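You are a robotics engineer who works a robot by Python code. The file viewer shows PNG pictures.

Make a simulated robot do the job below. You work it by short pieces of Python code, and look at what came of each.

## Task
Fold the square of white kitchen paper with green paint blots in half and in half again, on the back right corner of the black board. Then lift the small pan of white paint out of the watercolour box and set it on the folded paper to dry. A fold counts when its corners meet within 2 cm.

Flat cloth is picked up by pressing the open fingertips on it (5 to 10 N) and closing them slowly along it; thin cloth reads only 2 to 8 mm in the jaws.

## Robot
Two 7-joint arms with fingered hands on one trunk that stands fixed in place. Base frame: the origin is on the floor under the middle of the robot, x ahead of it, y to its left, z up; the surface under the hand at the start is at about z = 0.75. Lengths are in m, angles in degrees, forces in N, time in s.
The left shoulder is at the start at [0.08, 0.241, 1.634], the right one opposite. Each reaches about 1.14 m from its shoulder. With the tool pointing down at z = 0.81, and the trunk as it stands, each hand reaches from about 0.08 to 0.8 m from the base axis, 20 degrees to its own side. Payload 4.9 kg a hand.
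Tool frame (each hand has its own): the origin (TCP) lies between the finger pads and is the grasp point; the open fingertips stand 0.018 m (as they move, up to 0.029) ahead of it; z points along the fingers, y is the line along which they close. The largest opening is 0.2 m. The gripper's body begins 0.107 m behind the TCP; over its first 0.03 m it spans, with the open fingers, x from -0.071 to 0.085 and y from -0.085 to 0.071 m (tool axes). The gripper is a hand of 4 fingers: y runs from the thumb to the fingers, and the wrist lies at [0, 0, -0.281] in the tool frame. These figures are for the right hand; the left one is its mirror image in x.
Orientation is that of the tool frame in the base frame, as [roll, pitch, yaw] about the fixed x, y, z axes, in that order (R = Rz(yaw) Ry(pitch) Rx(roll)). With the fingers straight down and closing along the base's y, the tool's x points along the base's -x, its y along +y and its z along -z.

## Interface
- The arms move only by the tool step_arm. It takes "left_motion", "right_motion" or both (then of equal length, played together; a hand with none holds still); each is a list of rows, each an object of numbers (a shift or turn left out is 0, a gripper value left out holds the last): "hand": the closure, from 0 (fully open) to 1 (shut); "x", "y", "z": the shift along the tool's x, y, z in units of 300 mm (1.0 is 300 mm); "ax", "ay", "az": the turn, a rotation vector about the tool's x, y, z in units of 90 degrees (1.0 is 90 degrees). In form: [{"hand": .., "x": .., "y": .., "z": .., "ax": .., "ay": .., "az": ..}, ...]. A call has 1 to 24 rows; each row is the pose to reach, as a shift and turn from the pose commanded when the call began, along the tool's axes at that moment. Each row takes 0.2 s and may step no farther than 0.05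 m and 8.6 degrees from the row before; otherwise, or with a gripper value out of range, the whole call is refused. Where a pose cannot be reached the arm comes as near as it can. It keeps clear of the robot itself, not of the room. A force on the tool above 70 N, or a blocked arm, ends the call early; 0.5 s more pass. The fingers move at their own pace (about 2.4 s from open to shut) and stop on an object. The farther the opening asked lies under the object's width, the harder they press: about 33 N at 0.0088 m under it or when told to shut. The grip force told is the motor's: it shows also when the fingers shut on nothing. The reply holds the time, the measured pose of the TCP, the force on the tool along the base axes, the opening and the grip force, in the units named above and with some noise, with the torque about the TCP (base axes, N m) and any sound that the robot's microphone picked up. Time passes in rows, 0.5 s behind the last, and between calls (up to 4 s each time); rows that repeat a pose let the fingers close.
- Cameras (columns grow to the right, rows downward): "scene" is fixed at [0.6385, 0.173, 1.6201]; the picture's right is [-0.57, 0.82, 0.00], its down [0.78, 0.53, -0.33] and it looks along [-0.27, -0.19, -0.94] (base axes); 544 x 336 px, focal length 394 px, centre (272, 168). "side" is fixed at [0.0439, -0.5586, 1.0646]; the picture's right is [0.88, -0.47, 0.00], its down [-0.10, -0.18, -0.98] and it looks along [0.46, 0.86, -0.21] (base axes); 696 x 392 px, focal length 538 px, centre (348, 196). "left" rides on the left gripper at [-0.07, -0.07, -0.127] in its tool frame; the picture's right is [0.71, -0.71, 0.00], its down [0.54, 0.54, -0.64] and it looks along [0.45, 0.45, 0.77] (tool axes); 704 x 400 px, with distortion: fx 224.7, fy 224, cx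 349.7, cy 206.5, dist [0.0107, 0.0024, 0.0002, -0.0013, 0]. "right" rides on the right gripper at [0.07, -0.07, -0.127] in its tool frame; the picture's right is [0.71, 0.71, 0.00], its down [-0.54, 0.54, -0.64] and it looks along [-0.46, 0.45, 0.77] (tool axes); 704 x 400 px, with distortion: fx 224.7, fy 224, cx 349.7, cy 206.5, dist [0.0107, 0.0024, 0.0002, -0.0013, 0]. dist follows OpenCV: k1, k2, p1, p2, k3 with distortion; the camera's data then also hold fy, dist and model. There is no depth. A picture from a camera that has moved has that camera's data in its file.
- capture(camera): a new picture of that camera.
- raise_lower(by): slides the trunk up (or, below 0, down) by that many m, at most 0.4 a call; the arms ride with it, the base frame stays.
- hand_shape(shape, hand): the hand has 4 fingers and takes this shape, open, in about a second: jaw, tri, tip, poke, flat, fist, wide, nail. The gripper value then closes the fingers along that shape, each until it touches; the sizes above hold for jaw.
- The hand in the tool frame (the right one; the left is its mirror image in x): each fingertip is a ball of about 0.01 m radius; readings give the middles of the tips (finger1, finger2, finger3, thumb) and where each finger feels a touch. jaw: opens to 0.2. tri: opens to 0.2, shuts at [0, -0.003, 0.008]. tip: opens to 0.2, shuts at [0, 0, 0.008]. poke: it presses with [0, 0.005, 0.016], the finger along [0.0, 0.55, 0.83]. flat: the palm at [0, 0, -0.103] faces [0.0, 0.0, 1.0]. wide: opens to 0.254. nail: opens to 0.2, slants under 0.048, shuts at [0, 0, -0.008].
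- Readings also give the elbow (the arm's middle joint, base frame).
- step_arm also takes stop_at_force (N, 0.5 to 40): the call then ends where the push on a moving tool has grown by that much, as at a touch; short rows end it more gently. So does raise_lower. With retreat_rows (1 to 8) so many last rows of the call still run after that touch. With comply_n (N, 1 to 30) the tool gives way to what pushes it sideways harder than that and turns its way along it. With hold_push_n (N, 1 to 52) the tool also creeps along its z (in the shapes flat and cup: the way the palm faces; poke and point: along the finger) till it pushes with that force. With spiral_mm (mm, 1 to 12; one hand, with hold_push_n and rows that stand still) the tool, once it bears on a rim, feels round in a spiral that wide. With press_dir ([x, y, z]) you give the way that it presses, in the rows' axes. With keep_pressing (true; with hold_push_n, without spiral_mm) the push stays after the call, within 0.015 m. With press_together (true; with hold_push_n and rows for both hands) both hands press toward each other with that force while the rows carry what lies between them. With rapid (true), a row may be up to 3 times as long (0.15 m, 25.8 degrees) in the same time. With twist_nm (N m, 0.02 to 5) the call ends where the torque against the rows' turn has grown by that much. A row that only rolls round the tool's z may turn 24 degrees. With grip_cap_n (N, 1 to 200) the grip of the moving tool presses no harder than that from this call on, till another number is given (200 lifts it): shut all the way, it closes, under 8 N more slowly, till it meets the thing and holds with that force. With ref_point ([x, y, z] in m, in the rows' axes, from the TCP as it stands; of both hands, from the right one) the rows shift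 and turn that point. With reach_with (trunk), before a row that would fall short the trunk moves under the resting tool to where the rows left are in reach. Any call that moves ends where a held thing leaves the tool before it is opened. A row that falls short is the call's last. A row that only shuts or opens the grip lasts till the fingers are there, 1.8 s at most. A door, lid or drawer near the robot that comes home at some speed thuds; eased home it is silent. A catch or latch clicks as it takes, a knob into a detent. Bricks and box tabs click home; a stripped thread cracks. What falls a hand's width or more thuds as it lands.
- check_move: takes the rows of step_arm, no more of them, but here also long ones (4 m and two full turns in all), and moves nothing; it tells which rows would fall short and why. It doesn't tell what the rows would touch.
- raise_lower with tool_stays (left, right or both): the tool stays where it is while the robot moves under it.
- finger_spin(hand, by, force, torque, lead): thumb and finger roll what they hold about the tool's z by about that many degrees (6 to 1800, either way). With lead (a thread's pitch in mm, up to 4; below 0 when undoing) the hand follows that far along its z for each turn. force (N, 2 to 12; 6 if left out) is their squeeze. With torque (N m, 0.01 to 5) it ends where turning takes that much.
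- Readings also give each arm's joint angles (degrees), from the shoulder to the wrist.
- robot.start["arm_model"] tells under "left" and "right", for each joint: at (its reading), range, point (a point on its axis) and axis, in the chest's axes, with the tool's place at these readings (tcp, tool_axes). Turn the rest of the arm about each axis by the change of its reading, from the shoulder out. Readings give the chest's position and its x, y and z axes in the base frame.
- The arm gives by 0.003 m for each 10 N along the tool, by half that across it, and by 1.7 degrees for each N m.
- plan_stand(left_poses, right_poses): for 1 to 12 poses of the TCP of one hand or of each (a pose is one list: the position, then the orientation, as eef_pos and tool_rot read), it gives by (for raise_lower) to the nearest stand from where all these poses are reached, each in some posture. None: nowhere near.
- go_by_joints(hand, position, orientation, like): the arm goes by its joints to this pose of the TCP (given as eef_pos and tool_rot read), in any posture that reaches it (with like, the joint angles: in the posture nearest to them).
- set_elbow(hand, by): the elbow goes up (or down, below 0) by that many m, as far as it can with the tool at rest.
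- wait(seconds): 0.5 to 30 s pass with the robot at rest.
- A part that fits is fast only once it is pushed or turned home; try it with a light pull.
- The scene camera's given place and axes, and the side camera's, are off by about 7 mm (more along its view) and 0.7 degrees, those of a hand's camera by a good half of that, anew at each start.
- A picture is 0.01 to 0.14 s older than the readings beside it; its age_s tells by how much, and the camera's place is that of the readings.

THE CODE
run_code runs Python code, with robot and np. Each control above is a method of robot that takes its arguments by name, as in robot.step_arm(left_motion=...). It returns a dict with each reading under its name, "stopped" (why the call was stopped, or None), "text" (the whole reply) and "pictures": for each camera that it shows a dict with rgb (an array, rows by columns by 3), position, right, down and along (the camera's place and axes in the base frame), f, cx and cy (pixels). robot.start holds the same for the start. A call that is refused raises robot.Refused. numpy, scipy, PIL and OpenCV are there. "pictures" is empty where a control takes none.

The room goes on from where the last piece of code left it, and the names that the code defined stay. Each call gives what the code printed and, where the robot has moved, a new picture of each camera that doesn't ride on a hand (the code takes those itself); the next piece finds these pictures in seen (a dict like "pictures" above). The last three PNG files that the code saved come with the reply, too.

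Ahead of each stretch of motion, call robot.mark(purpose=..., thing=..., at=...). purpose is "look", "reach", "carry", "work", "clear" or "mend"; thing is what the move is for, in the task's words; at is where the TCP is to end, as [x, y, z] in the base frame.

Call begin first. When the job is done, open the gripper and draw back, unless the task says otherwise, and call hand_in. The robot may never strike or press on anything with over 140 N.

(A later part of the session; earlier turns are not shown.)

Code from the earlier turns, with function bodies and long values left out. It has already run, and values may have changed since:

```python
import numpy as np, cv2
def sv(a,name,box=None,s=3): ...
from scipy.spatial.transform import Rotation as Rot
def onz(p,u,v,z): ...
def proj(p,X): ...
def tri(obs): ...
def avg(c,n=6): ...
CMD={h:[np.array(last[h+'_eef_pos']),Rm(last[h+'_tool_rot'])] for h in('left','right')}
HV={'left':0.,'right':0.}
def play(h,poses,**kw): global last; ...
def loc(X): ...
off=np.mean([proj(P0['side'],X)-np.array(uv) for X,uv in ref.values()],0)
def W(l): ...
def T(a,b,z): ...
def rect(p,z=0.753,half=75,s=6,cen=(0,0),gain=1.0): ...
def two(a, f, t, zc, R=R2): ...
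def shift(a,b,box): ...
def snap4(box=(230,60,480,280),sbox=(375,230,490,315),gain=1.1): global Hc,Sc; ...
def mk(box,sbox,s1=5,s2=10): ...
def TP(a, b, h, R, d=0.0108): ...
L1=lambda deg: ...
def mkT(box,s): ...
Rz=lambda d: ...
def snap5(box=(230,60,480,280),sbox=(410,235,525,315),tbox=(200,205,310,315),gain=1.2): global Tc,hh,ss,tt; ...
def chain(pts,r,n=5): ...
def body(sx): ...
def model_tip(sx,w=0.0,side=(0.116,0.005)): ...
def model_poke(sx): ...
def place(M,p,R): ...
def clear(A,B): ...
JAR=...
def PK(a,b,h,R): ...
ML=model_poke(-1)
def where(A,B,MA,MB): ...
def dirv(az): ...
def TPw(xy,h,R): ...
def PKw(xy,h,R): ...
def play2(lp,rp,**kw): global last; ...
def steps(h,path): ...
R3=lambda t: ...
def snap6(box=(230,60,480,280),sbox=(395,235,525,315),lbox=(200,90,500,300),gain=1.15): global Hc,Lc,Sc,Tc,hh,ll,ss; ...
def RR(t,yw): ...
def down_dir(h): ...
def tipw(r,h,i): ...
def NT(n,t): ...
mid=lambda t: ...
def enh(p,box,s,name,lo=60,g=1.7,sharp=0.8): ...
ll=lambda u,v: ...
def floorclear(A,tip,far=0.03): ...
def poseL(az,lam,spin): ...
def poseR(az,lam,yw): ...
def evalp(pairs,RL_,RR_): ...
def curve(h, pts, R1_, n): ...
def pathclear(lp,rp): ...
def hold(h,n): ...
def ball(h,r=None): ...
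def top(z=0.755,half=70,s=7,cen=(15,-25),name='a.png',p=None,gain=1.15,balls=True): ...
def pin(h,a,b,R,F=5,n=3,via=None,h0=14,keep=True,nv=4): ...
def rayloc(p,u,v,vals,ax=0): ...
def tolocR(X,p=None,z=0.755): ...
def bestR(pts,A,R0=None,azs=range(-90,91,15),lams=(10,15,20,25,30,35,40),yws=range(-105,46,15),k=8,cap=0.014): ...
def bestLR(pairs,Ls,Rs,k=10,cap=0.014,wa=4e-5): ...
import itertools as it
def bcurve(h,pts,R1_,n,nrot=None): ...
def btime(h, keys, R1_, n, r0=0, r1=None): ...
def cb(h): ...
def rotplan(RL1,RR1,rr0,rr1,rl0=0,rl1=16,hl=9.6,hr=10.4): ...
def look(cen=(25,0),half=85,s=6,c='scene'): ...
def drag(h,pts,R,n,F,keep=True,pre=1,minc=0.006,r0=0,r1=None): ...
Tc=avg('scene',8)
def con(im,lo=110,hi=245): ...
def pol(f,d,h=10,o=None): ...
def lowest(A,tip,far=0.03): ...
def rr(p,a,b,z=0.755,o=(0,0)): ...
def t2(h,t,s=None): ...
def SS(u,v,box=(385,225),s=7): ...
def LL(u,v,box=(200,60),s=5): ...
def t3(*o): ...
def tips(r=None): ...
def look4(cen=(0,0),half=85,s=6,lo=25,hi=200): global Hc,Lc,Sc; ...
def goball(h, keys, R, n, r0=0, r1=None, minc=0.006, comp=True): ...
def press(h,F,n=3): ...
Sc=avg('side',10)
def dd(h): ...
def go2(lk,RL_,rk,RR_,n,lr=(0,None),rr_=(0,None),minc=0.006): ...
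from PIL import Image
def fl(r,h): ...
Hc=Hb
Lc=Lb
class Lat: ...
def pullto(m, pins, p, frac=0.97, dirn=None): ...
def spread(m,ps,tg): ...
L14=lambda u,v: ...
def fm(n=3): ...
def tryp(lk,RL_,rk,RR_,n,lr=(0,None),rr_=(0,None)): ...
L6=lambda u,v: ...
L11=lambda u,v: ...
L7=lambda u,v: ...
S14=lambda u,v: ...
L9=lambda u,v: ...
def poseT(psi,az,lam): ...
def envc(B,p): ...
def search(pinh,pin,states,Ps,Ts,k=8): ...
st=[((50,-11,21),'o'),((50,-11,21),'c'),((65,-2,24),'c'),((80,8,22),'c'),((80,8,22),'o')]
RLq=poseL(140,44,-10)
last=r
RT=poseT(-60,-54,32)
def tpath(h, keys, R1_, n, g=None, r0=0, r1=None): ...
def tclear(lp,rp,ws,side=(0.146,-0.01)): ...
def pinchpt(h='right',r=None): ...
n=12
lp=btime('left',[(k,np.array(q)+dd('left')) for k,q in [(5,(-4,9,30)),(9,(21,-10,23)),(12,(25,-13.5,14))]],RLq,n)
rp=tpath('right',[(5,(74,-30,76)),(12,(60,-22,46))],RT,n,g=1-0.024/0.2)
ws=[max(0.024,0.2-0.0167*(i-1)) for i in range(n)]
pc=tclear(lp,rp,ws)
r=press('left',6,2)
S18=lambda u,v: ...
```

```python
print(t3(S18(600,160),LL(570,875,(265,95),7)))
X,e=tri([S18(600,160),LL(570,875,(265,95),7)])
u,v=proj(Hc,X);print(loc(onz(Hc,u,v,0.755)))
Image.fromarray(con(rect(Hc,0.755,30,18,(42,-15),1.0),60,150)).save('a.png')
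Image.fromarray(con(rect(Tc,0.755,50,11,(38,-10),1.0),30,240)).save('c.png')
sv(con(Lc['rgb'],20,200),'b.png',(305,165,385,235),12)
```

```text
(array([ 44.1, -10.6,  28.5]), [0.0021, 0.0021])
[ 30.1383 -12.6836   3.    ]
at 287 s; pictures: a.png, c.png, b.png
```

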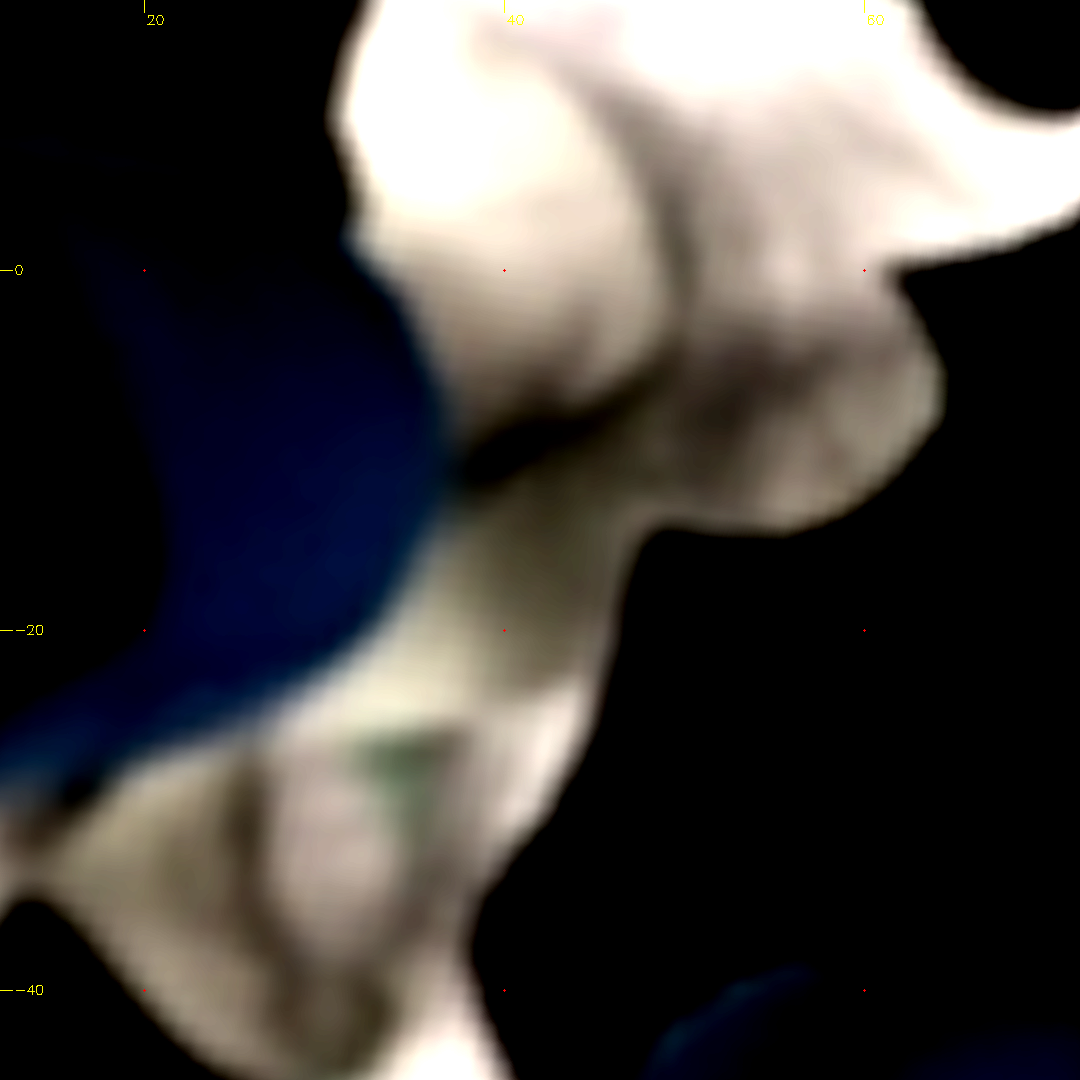

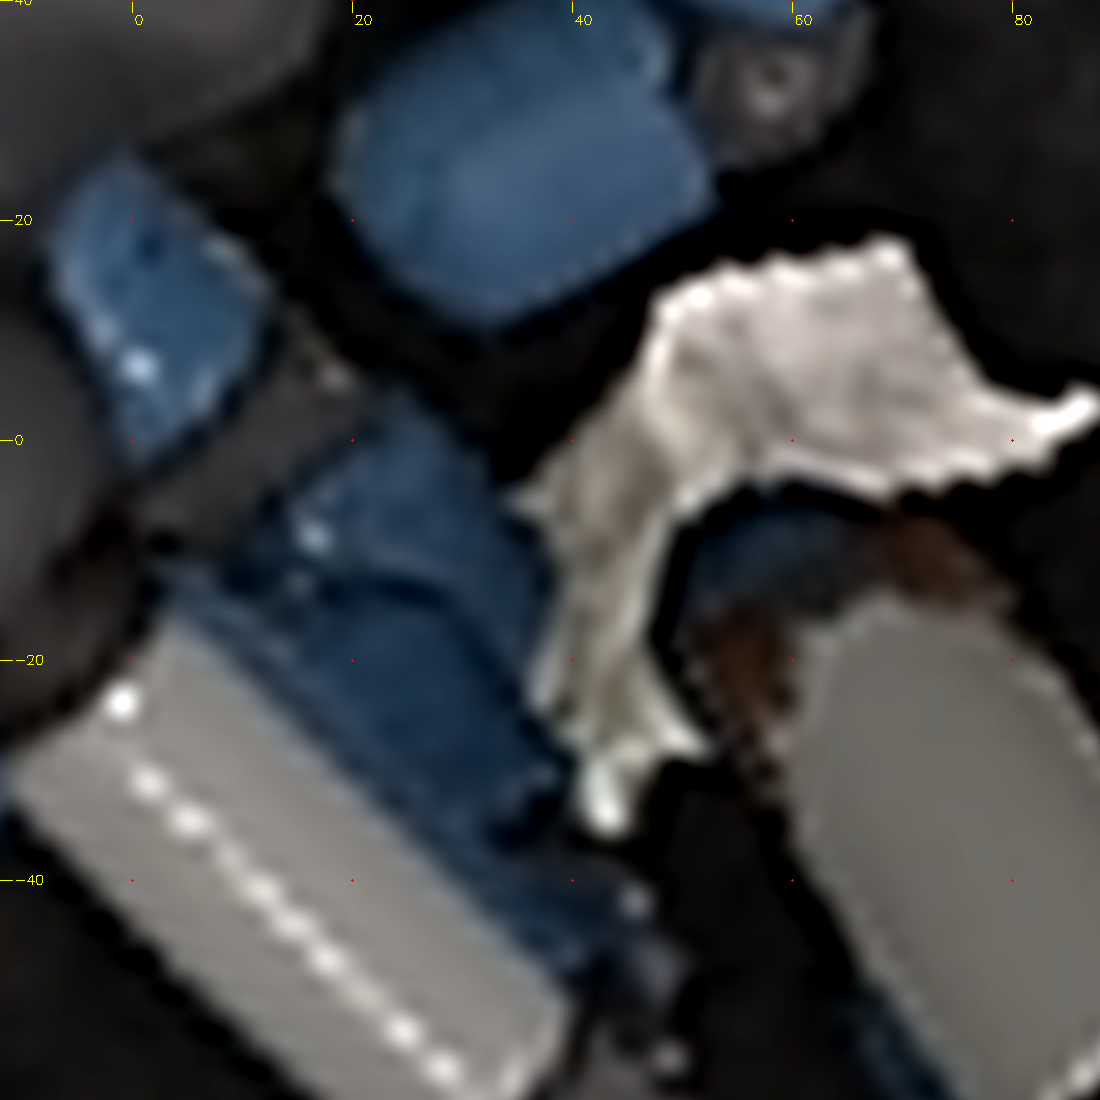

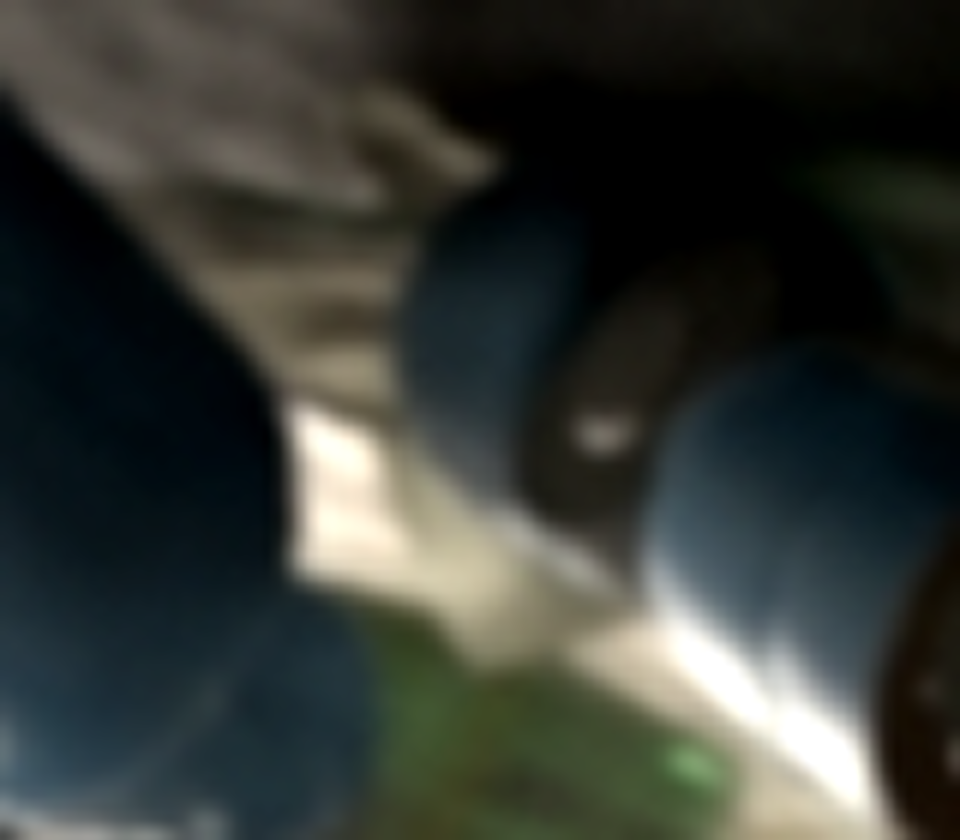

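```python
for nm,a,bs in [('v1',(34,19.5),[(600,160)]),('v2',(57,22.5),[(830,220)]),('A',(44,-23),[(720,300),(680,295),(640,280),(660,350),(700,400)]),('A2',(49.5,-4),[(720,300),(720,350)]),('BCm',(63,-8),[(850,425)]),('rim',(30,-26),[(490,370),(500,400)])]:
    print(nm,[t3(rr(Hc,*a),S18(*b)) for b in bs])
print(t2((44,-23),(52,-28)),t2((34,19.5),(48,12)),t2((57,22.5),(69,17.5)),t2((77,8.5),(88,3)))
sv(con(Sc['rgb'],120,235),'b.png',(465,264,500,298),30)
```

```text
v1 [(array([45.1, 17.7, 21.7]), [0.0011, 0.0011])]
v2 [(array([64.8, 20.6, 16.7]), [0.0021, 0.0021])]
A [(array([ 54. , -20.5,  22.3]), [0.0008, 0.0008]), (array([ 52.1, -20.3,  21.7]), [0.0008, 0.0008]), (array([ 50.2, -20.1,  21.9]), [0.0026, 0.0026]), (array([ 50.2, -21. ,  17. ]), [0.0004, 0.0004]), (array([ 51.5, -21.8,  14.1]), [0.0021, 0.0021])]
A2 [(array([55.6, -3.5, 16.1]), [0.0002, 0.0002]), (array([54.9, -3.9, 12. ]), [0.0013, 0.0013])]
BCm [(array([66. , -8. ,  7.3]), [0.0013, 0.0013])]
rim [(array([ 36. , -24.1,  15.1]), [0.0006, 0.0006]), (array([ 36. , -24.5,  13.1]), [0.0004, 0.0004])]
(array([ 49. , -23.3,  13.9]), [0.0018, 0.0018]) (array([44.9, 16.5, 24.4]), [0.0012, 0.0012]) (array([65.1, 20.6, 22.8]), [0.0, 0.0]) (array([83.6,  7.3, 25.4]), [0.0006, 0.0006])
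at 287 s; pictures: b.png
```

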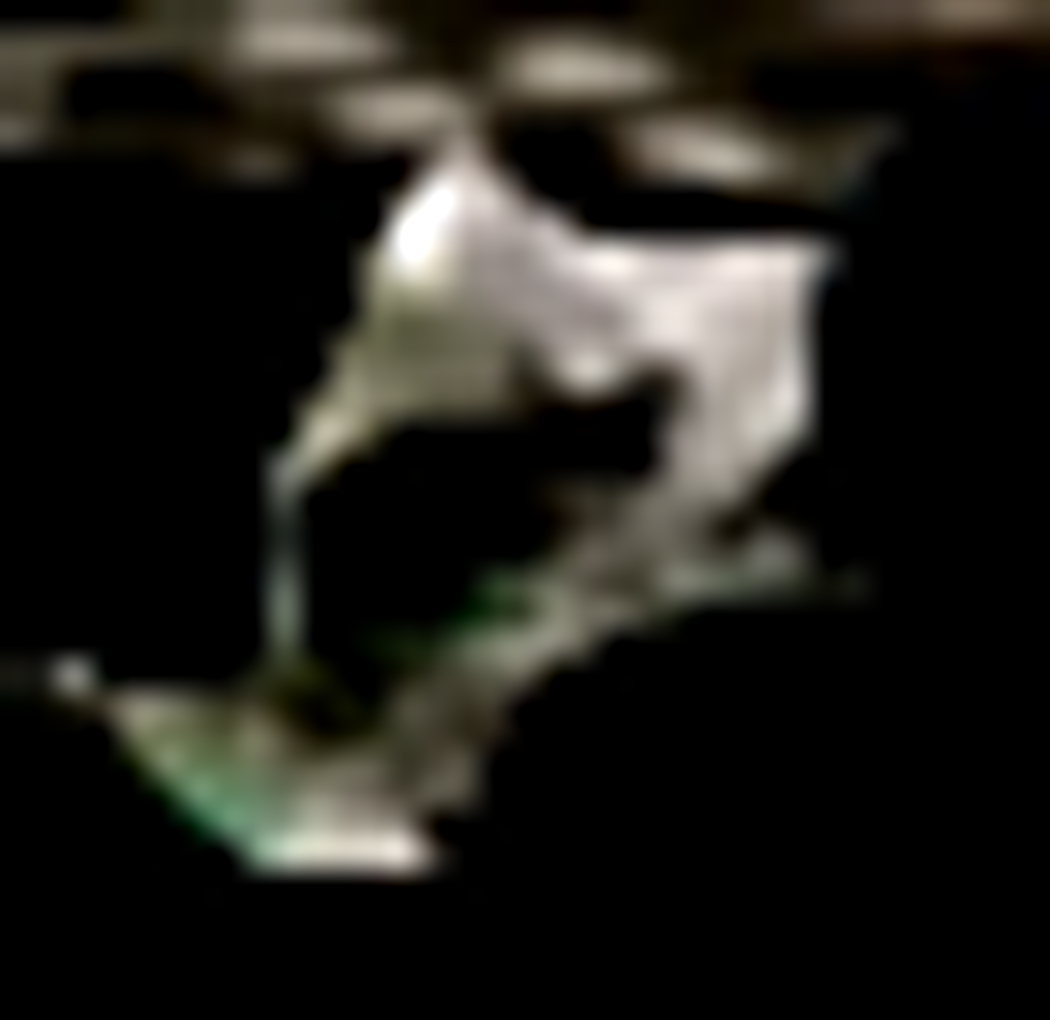

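```python
import time
look((40,-10),70,7)
print(ball('left'), pinchpt(), last['left_force'] if 'left_force' in last else [k for k in last])
```

```text
[ 24.0117 -12.5165  12.0829] [ 64.1 -24.1  47.2] ['stopped', 'text', 't', 'left_eef_pos', 'left_tool_rot', 'left_ft_force', 'left_mean force', 'left_still pressing with', 'left_torque', 'left_grip_width', 'left_finger_force', 'left_shape', 'left_fingertips', 'left_joint angles', 'left_elbow', 'right_eef_pos', 'right_tool_rot', 'right_ft_force', 'right_mean force', 'right_torque', 'right_grip_width', 'right_finger_force', 'right_shape', 'right_fingertips', 'right_joint angles', 'right_elbow', "left joints allow a turn about the tool's z of", 'trunk travel left (down, up)', 'chest position', 'chest axes', 'pictures']
at 287 s; pictures: b.png, a.png, c.png
```

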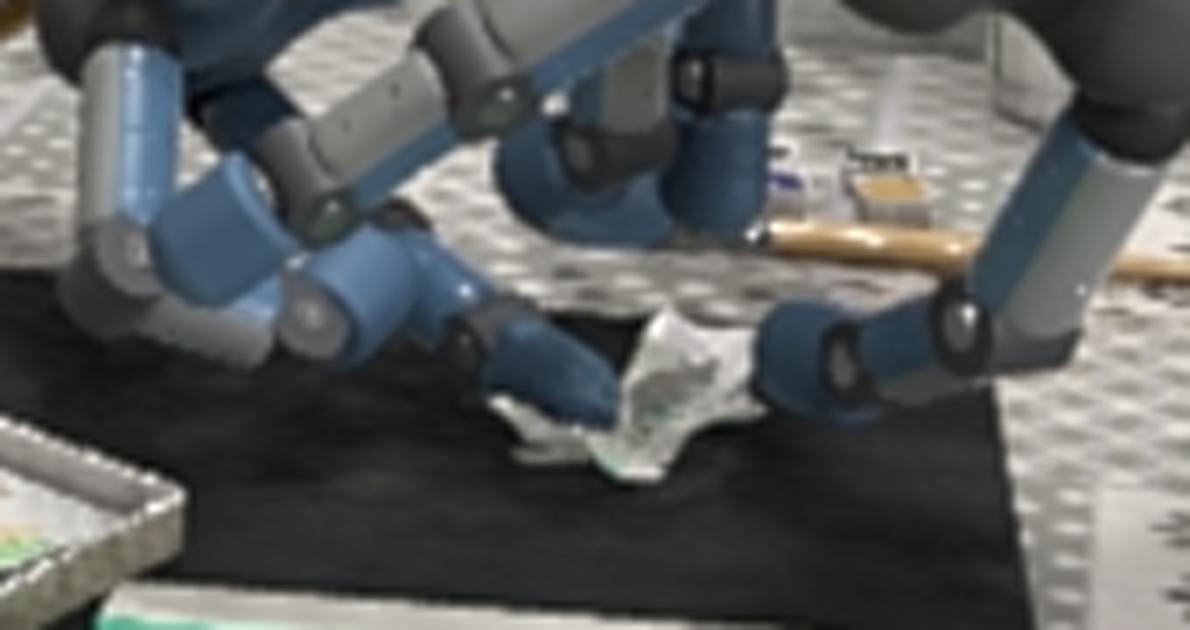

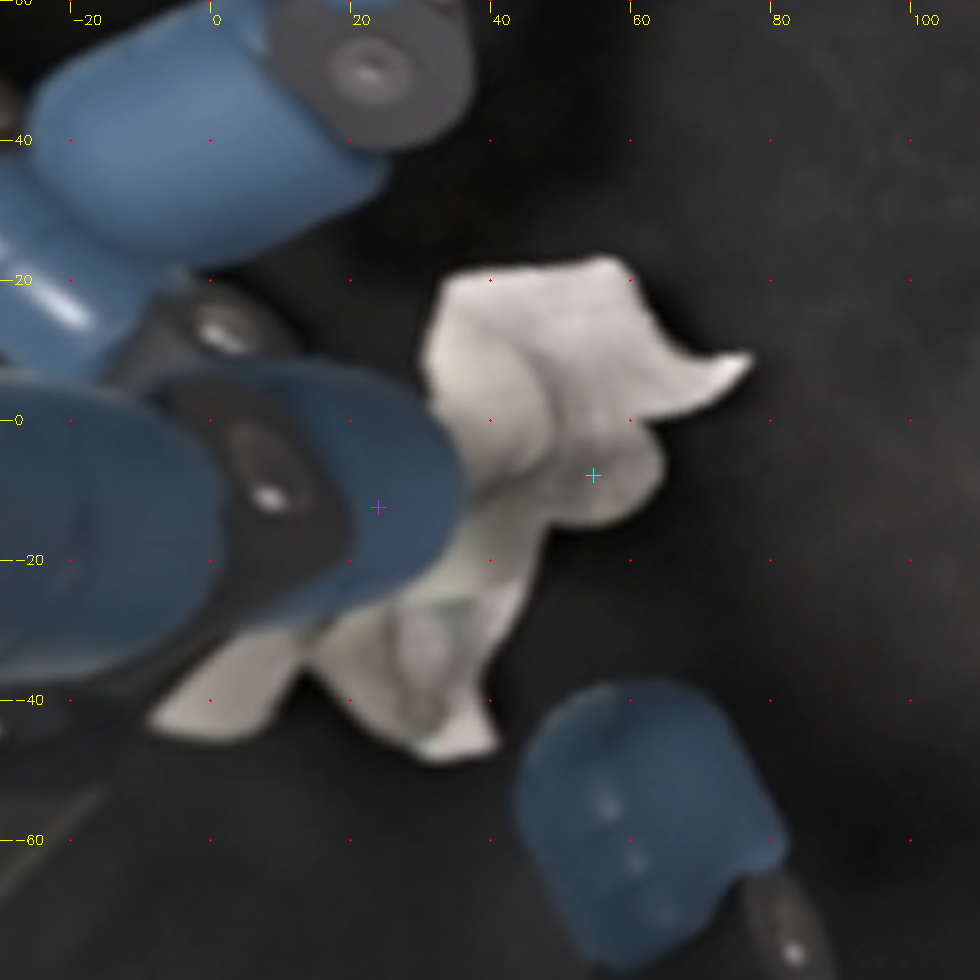

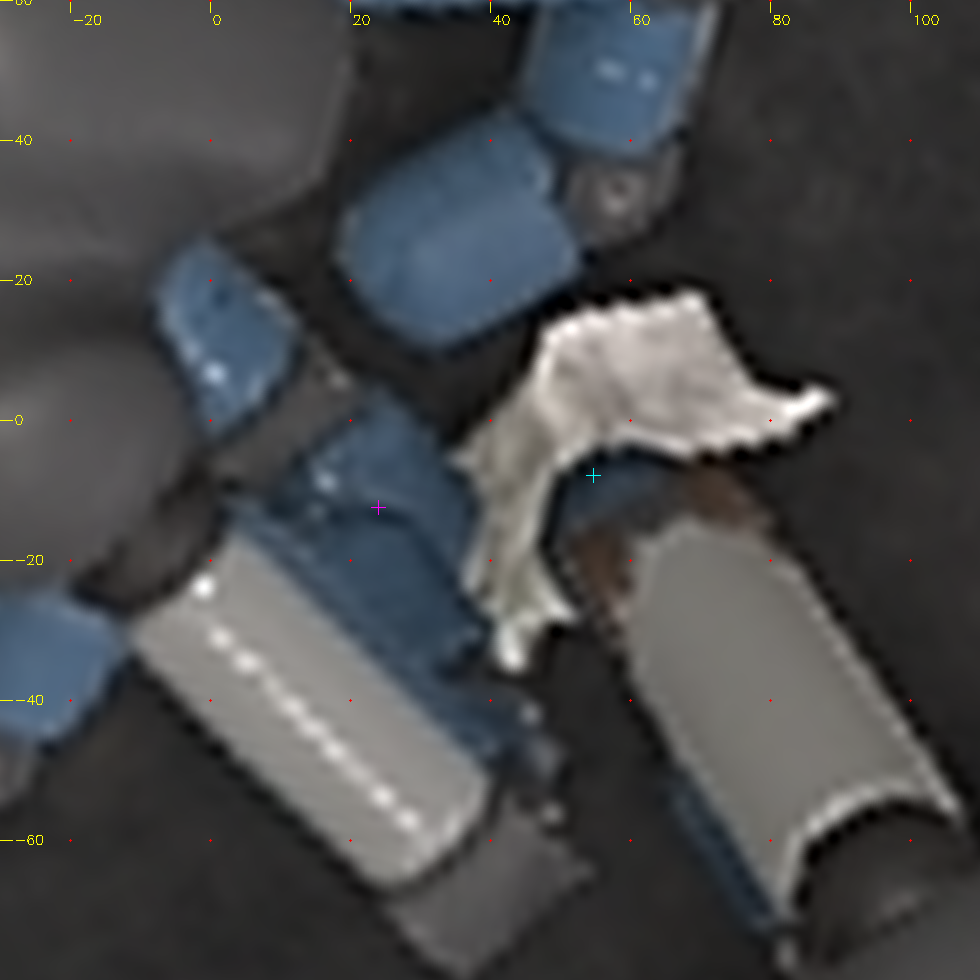

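```python
print('camR',loc(np.array(Hc['position'])),'camL',loc(np.array(Lc['position'])),'scene',loc(np.array(Tc['position'])),'side',loc(np.array(Sc['position'])))
print(t2((44,-24),(51,-27)), t2((77,8),(88,3)), t2((34,20),(48,13)), t2((57,23),(70,18)))
u,v=proj(Hc,T(45,-15,0.76));print(u,v)
sv(Hc,'a.png',(int(u-80),int(v-70),int(u+80),int(v+70)),7)
u,v=proj(Lc,T(45,-15,0.76));print(u,v)
sv(Lc,'c.png',(int(u-80),int(v-70),int(u+80),int(v+70)),7)
```

```text
camR [135.2506   3.1184 194.8   ] camL [-129.3195   41.5568   50.    ] scene [ -3.1574  96.9538 868.1   ] side [   0.5228 -845.7944  312.6   ]
(array([ 48.2, -23.6,  11.8]), [0.0008, 0.0008]) (array([83.6,  7.1, 25.1]), [0.0004, 0.0004]) (array([44.8, 17.2, 24.1]), [0.001, 0.001]) (array([65.9, 21. , 24.5]), [0.0002, 0.0002])
347.686401869802 171.30850673333345
351.63333656931513 198.73534234430363
at 287 s; pictures: a.png, c.png
```

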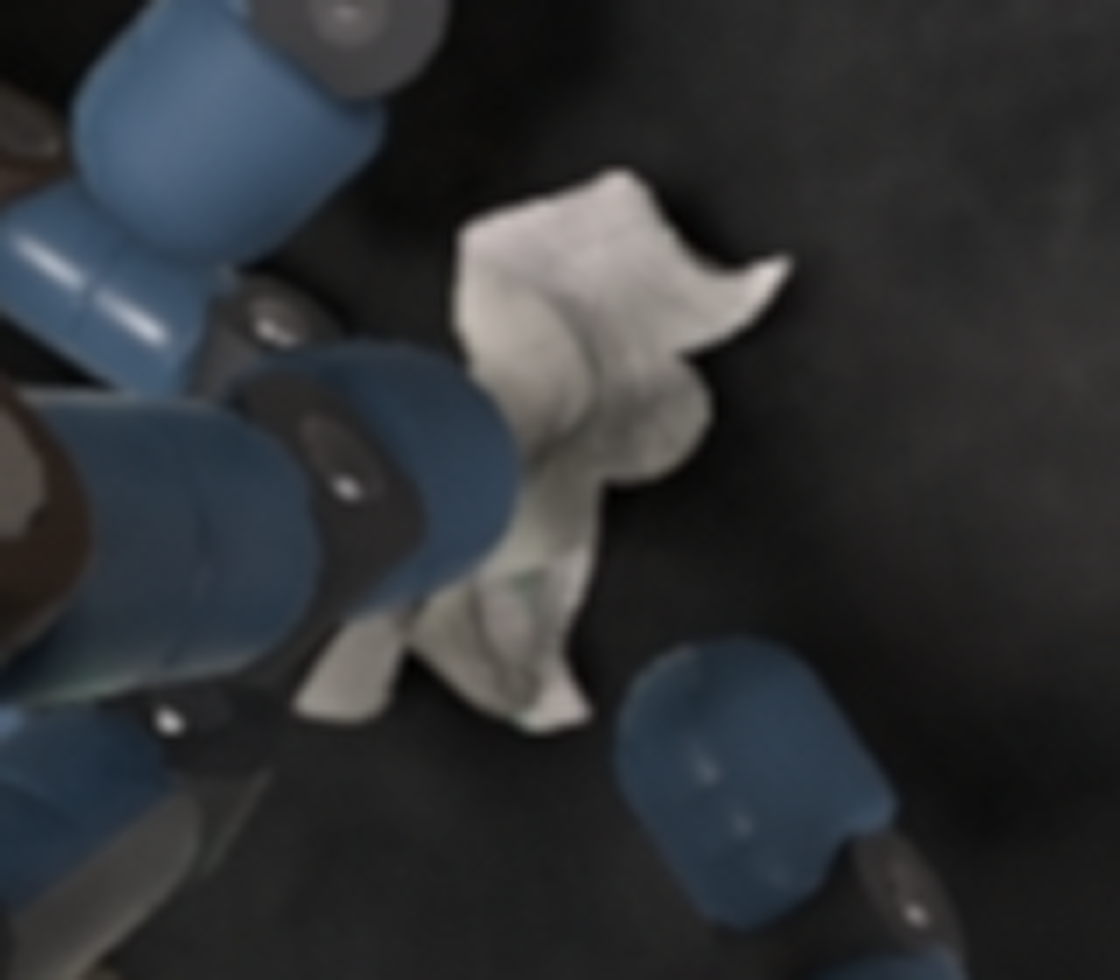

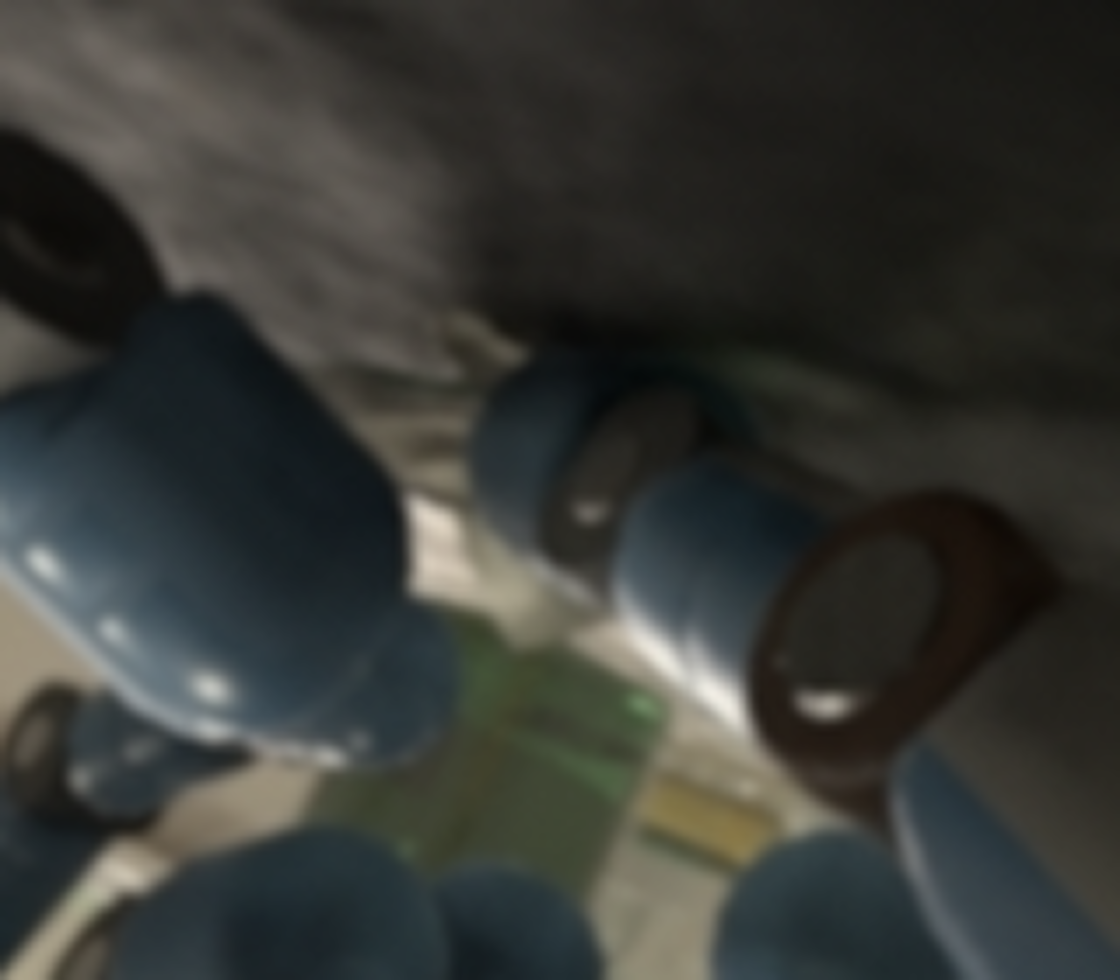

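```python
Sc=avg('side',10);Hc=avg('right',8);Tc=avg('scene',8)
box=(445,255,515,305);s=16
im=cv2.resize(con(Sc['rgb'],30,245)[box[1]:box[3],box[0]:box[2]],None,fx=s,fy=s,interpolation=cv2.INTER_LANCZOS4)
im0=im.copy()
def sp(q):
    u,v=np.array(proj(Sc,W(q)))-off
    return int((u-box[0]+0.5)*s),int((v-box[1]+0.5)*s)
for q in [(48,-23.6,12),(50,-22,16),(52,-21,20),(84,7,25),(45,17,24),(66,21,24),(66,-8,7),(43,-45,5),(30,-43,10),(4,-40,18),(24,-12.5,12)]:
    cv2.drawMarker(im,sp(q),(255,0,0),cv2.MARKER_CROSS,10,1);cv2.putText(im,str(q),sp(q),0,0.4,(255,255,0),1)
Image.fromarray(im).save('b.png');Image.fromarray(im0).save('c.png')
u,v=proj(Hc,T(45,-15,0.76))
sv(con(Hc['rgb'],50,200),'a.png',(int(u-40),int(v-45),int(u+40),int(v+40)),13)
```

```text
at 287 s; pictures: b.png, c.png, a.png
```

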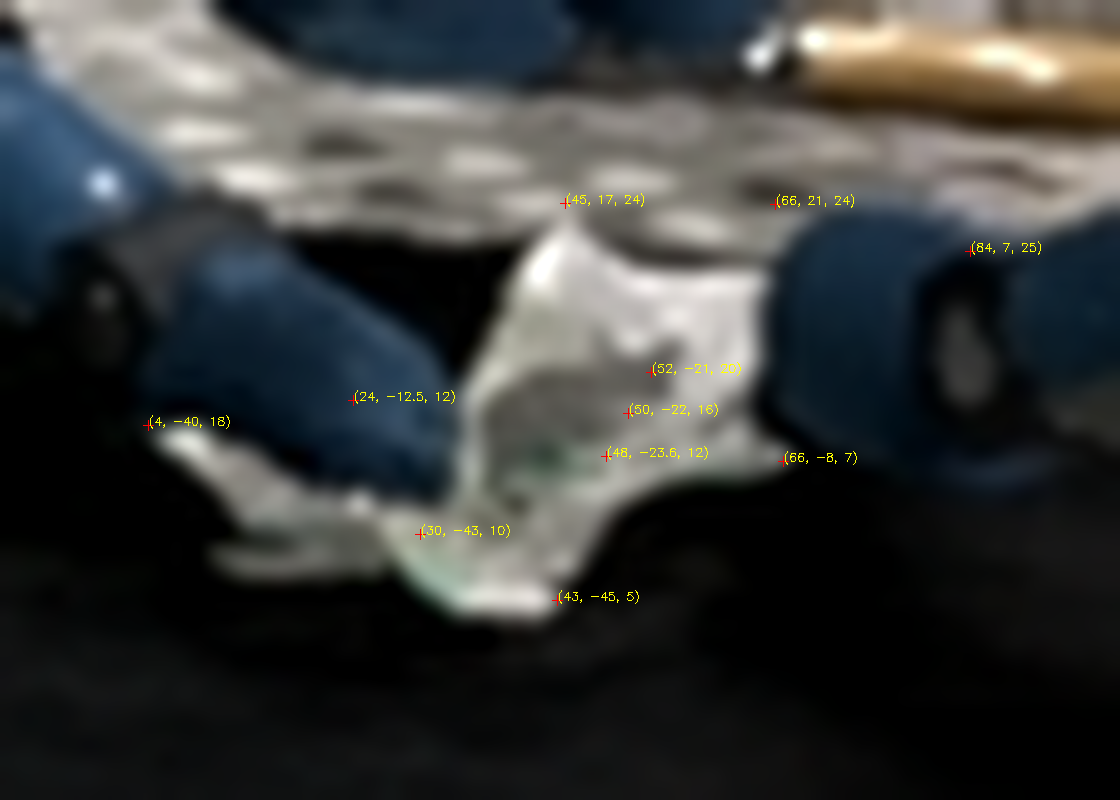

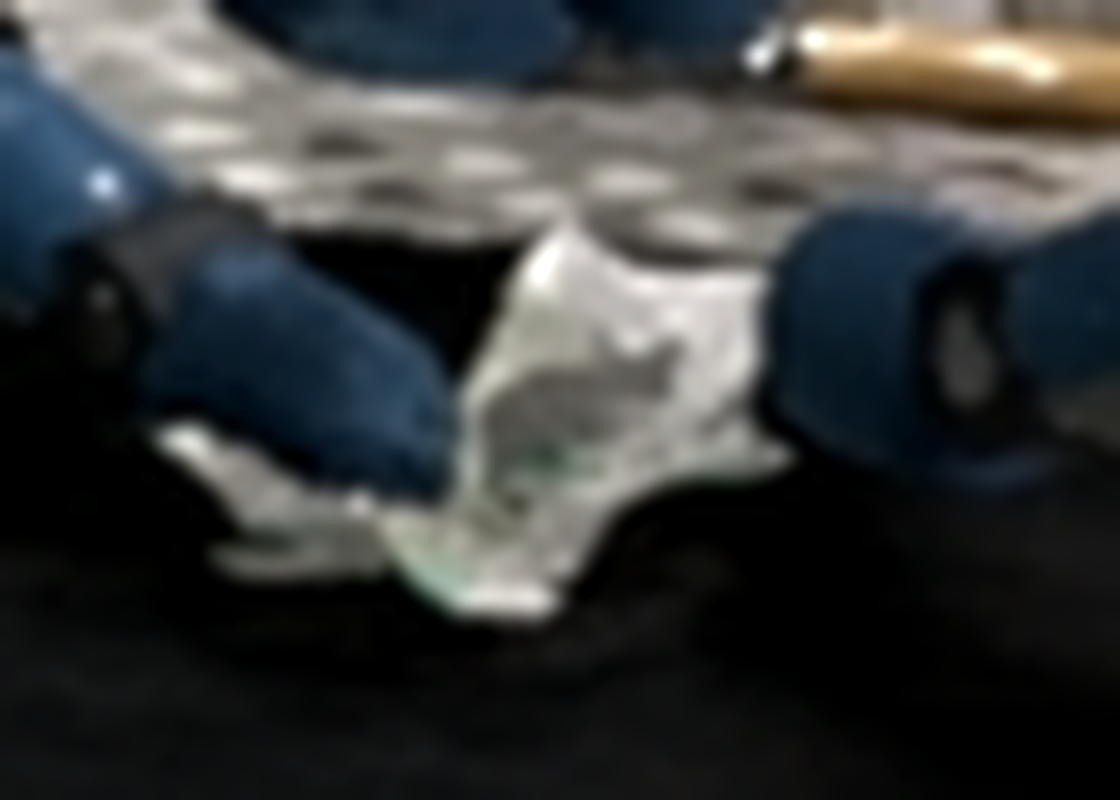

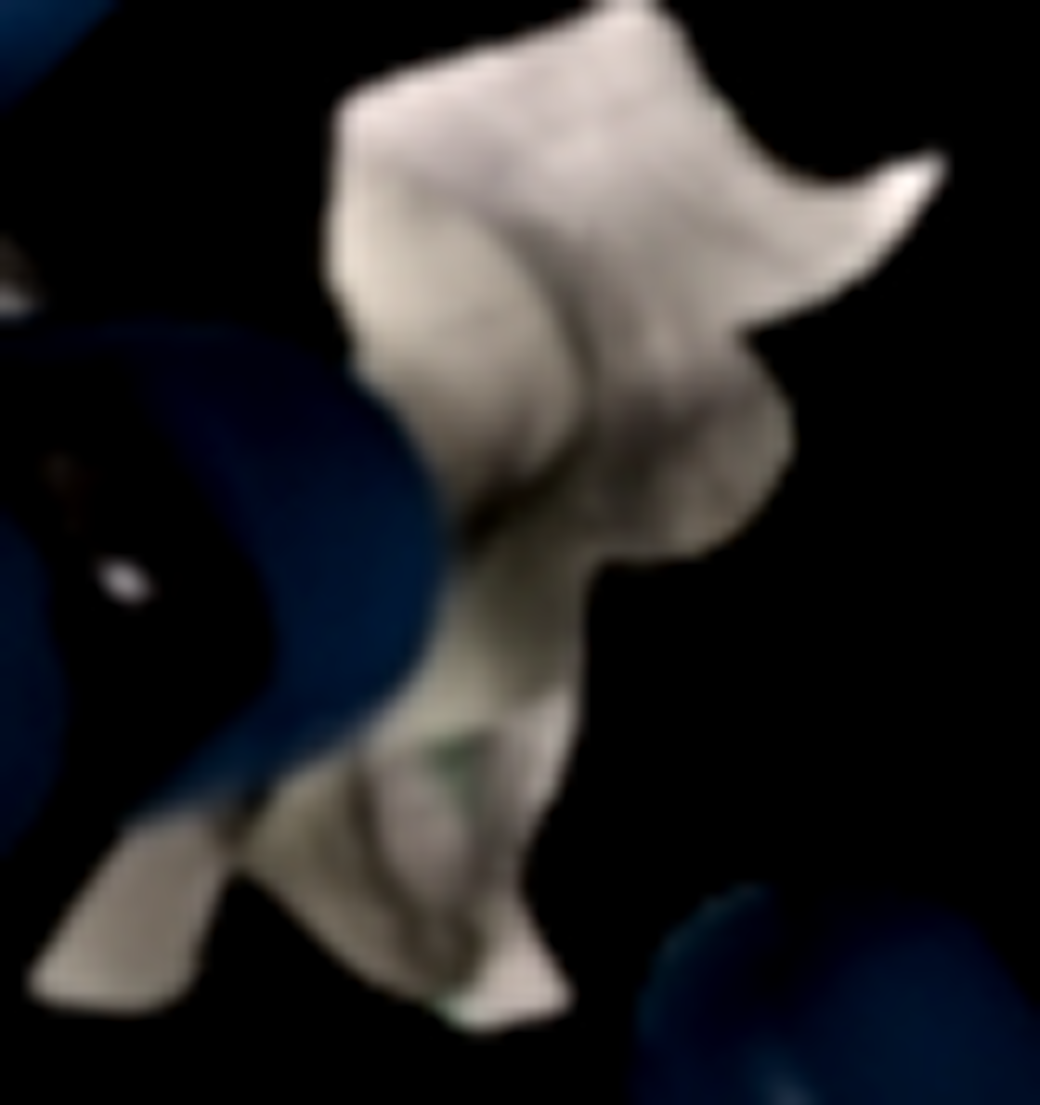

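```python
print(last['text'][:1500])
RT=poseT(-60,-54,32)
print(np.degrees(Rot.from_matrix(RT@CMD['right'][1].T).magnitude()),dd('right'),dd('left'))
rp=tpath('right',[(2,(55,-19,32)),(4,(49,-15,22))],RT,4)
lp=[(np.array(last['left_eef_pos']),CMD['left'][1],None)]*4
print(tclear(lp,rp,[0.024]*4))
for q in [(49,-15,22),(60,-12,26),(72,-5,28),(80,6,28)]:
    print(q,tclear(lp[:1],[(TP(*q,RT),RT,None)],[0.0],side=(0.116,0.005)))
```

```text
t: 287.1
left_eef_pos: [0.5896, 0.0772, 0.7678]
left_tool_rot: [136.6, -6.9, 3.7]
left_ft_force: [0.6, 0.1, 1.2]
left_mean force: [0.27, -0.13, 0.48]
left_still pressing with: 6
left_torque: [-0.01, -0.03, 0.05]
left_grip_width: 0.0002
left_finger_force: 0.1
left_shape: poke
left_fingertips: [[-0.0329, 0.0003, -0.0385], [-0.0002, 0.0331, -0.0389], [0.0338, 0.0001, -0.0392], [-0.0003, 0.0019, 0.0069]]
left_joint angles: [-11.9, 2.8, 16.0, 82.1, 43.3, -81.4, -98.7]
left_elbow: [0.1403, 0.2381, 1.0504]
right_eef_pos: [0.6135, 0.0324, 0.8055]
right_tool_rot: [-148.1, 3.0, -8.3]
right_ft_force: [-0.1, -0.9, -0.8]
right_mean force: [0.14, -0.06, 0.06]
right_torque: [-0.01, 0.03, -0.02]
right_grip_width: 0.0233
right_finger_force: 0.3
right_shape: tip
right_fingertips: [[0.1448, -0.0005, -0.012], [0.0003, 0.0214, 0.0075], [-0.1453, 0.0003, -0.0119], [-0.0002, -0.0221, 0.0079]]
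right_joint angles: [-35.2, 11.1, 26.3, 83.4, 26.4, -85.9, 107.9]
right_elbow: [0.1906, -0.188, 1.0617]
left joints allow a turn about the tool's z of: [70.0, -270.0]
trunk travel left (down, up): [-0.512, 0.328]
chest position: [0.0055, 0.0007, 1.4944]
chest axes: [[1.0, 0.0, -0.0032], [0.0, 1.0, -0.0005], [0.0032, 0.0005, 1.0]]
3.313928967727274e-15 [-1.0123  1.3229 -2.042 ] [0. 0. 0.]
(array([0.01 , 0.008, 0.008, 0.006]), array([0.008, 0.008, 0.008, 0.008]))
(49, -15, 22) (array([0.005]), array([0.008]))
(60, -12, 26) (array([0.016]), array([0.008]))
(72, -5, 28) (array([0.015]), array([0.008]))
(80, 6, 28) (array([0.01]), array([0.008]))
at 287 s; pictures: none, as the robot has not moved
```

```python
robot.mark(purpose='work',thing='kitchen paper',at=[float(x) for x in last['left_eef_pos']])
press('left',7,3)
print(last['left_mean force'] if 'left_mean force' in last else last['left_ft_force'])
look((40,-10),70,7)
```

```text
t 288.2 stopped None | pos [0.5895, 0.0773, 0.7644] rot [136.6, -6.9, 3.7] F [0.4, 1.4, 4.6] w 0.0002 gf 0.1
[ 23.7839 -12.385    8.5465] [54.8216 -8.1054 58.4753]
[0.16, 0.72, 3.58]
at 289 s; pictures: scene, side, b.png, a.png, c.png
```

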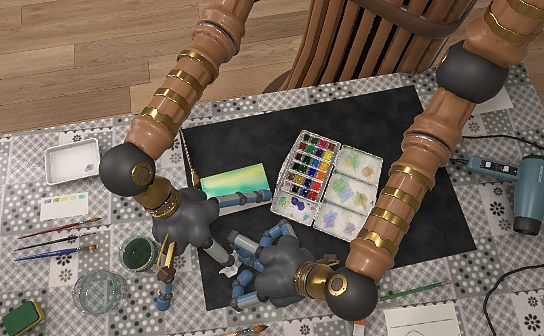

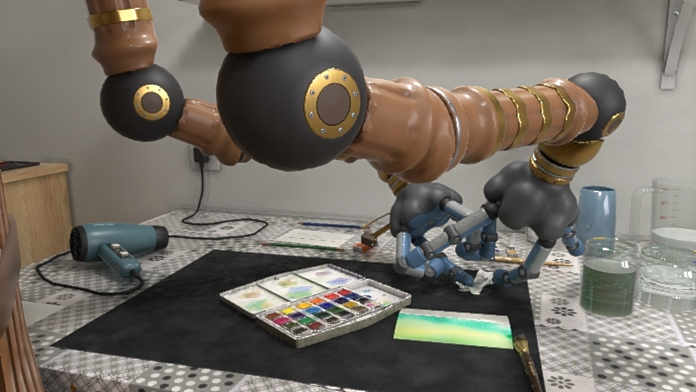

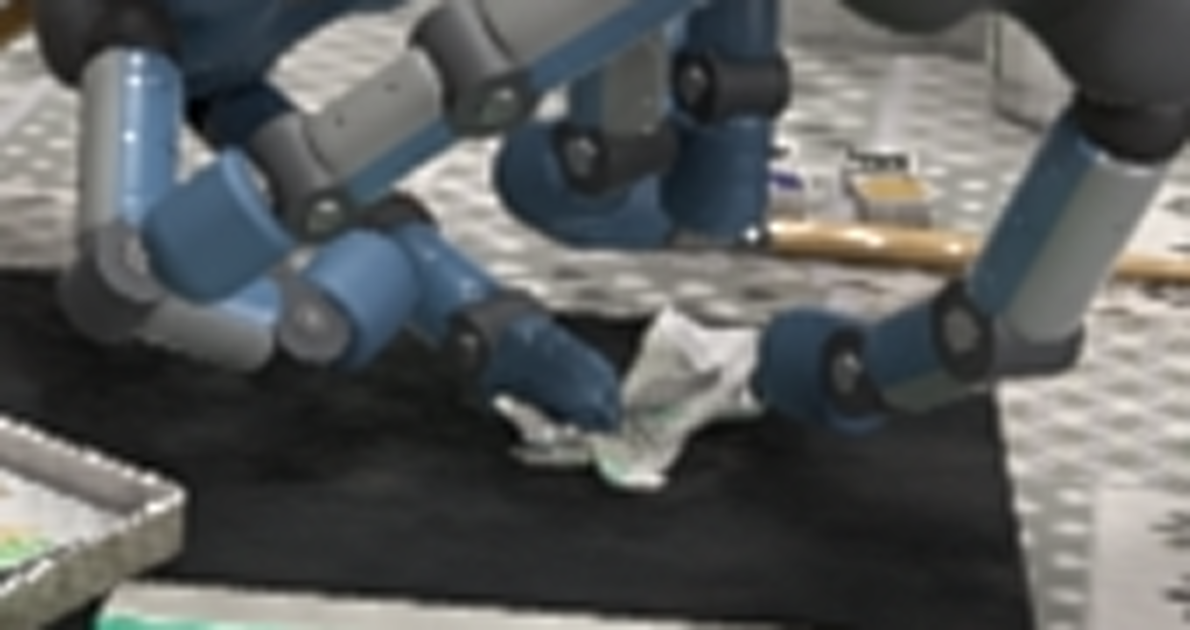

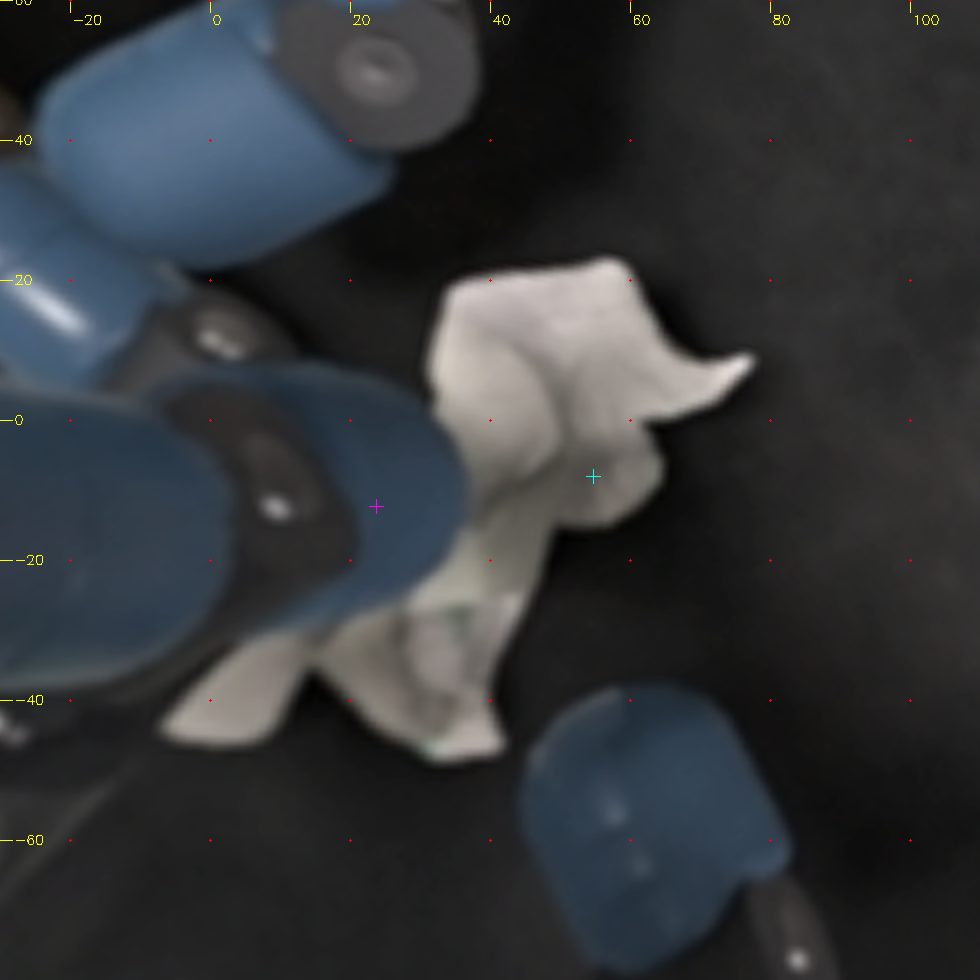

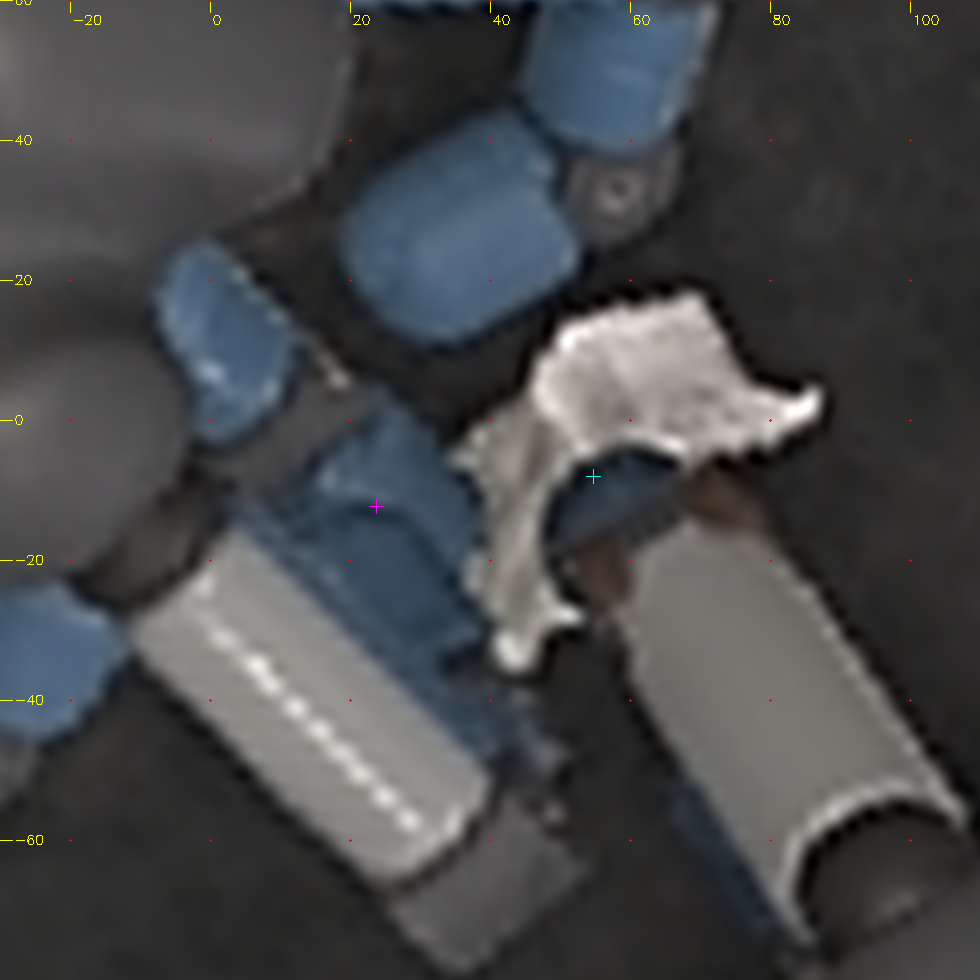

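```python
print(dd('right'),pinchpt())
robot.mark(purpose='reach',thing='kitchen paper',at=[float(x) for x in TP(50,-16,22,RT)])
rp=tpath('right',[(2,(56,-20,32)),(4,(50,-16,22))],RT,4)
r=play('right',rp)
print(pinchpt(),loc(tipw(last,'right',1)),loc(tipw(last,'right',3)),ball('left'),last['left_ft_force'])
look((40,-10),70,7)
```

```text
[-0.9983  1.4637 -2.042 ] [ 64.1 -24.3  47. ]
t 289.9 stopped None | pos [0.6065, 0.0465, 0.7805] rot [-148.1, 3.0, -8.3] F [0.1, 0.1, 0.6] w 0.0238 gf 0.1
[ 49.8 -17.7  22. ] [ 59.0589 -33.9374  10.4572] [40.4852 -1.4937 33.4753] [ 24.6479 -11.596    9.453 ] [-1.9, -1.3, 9.4]
at 290 s; pictures: scene, side, b.png, a.png, c.png
```

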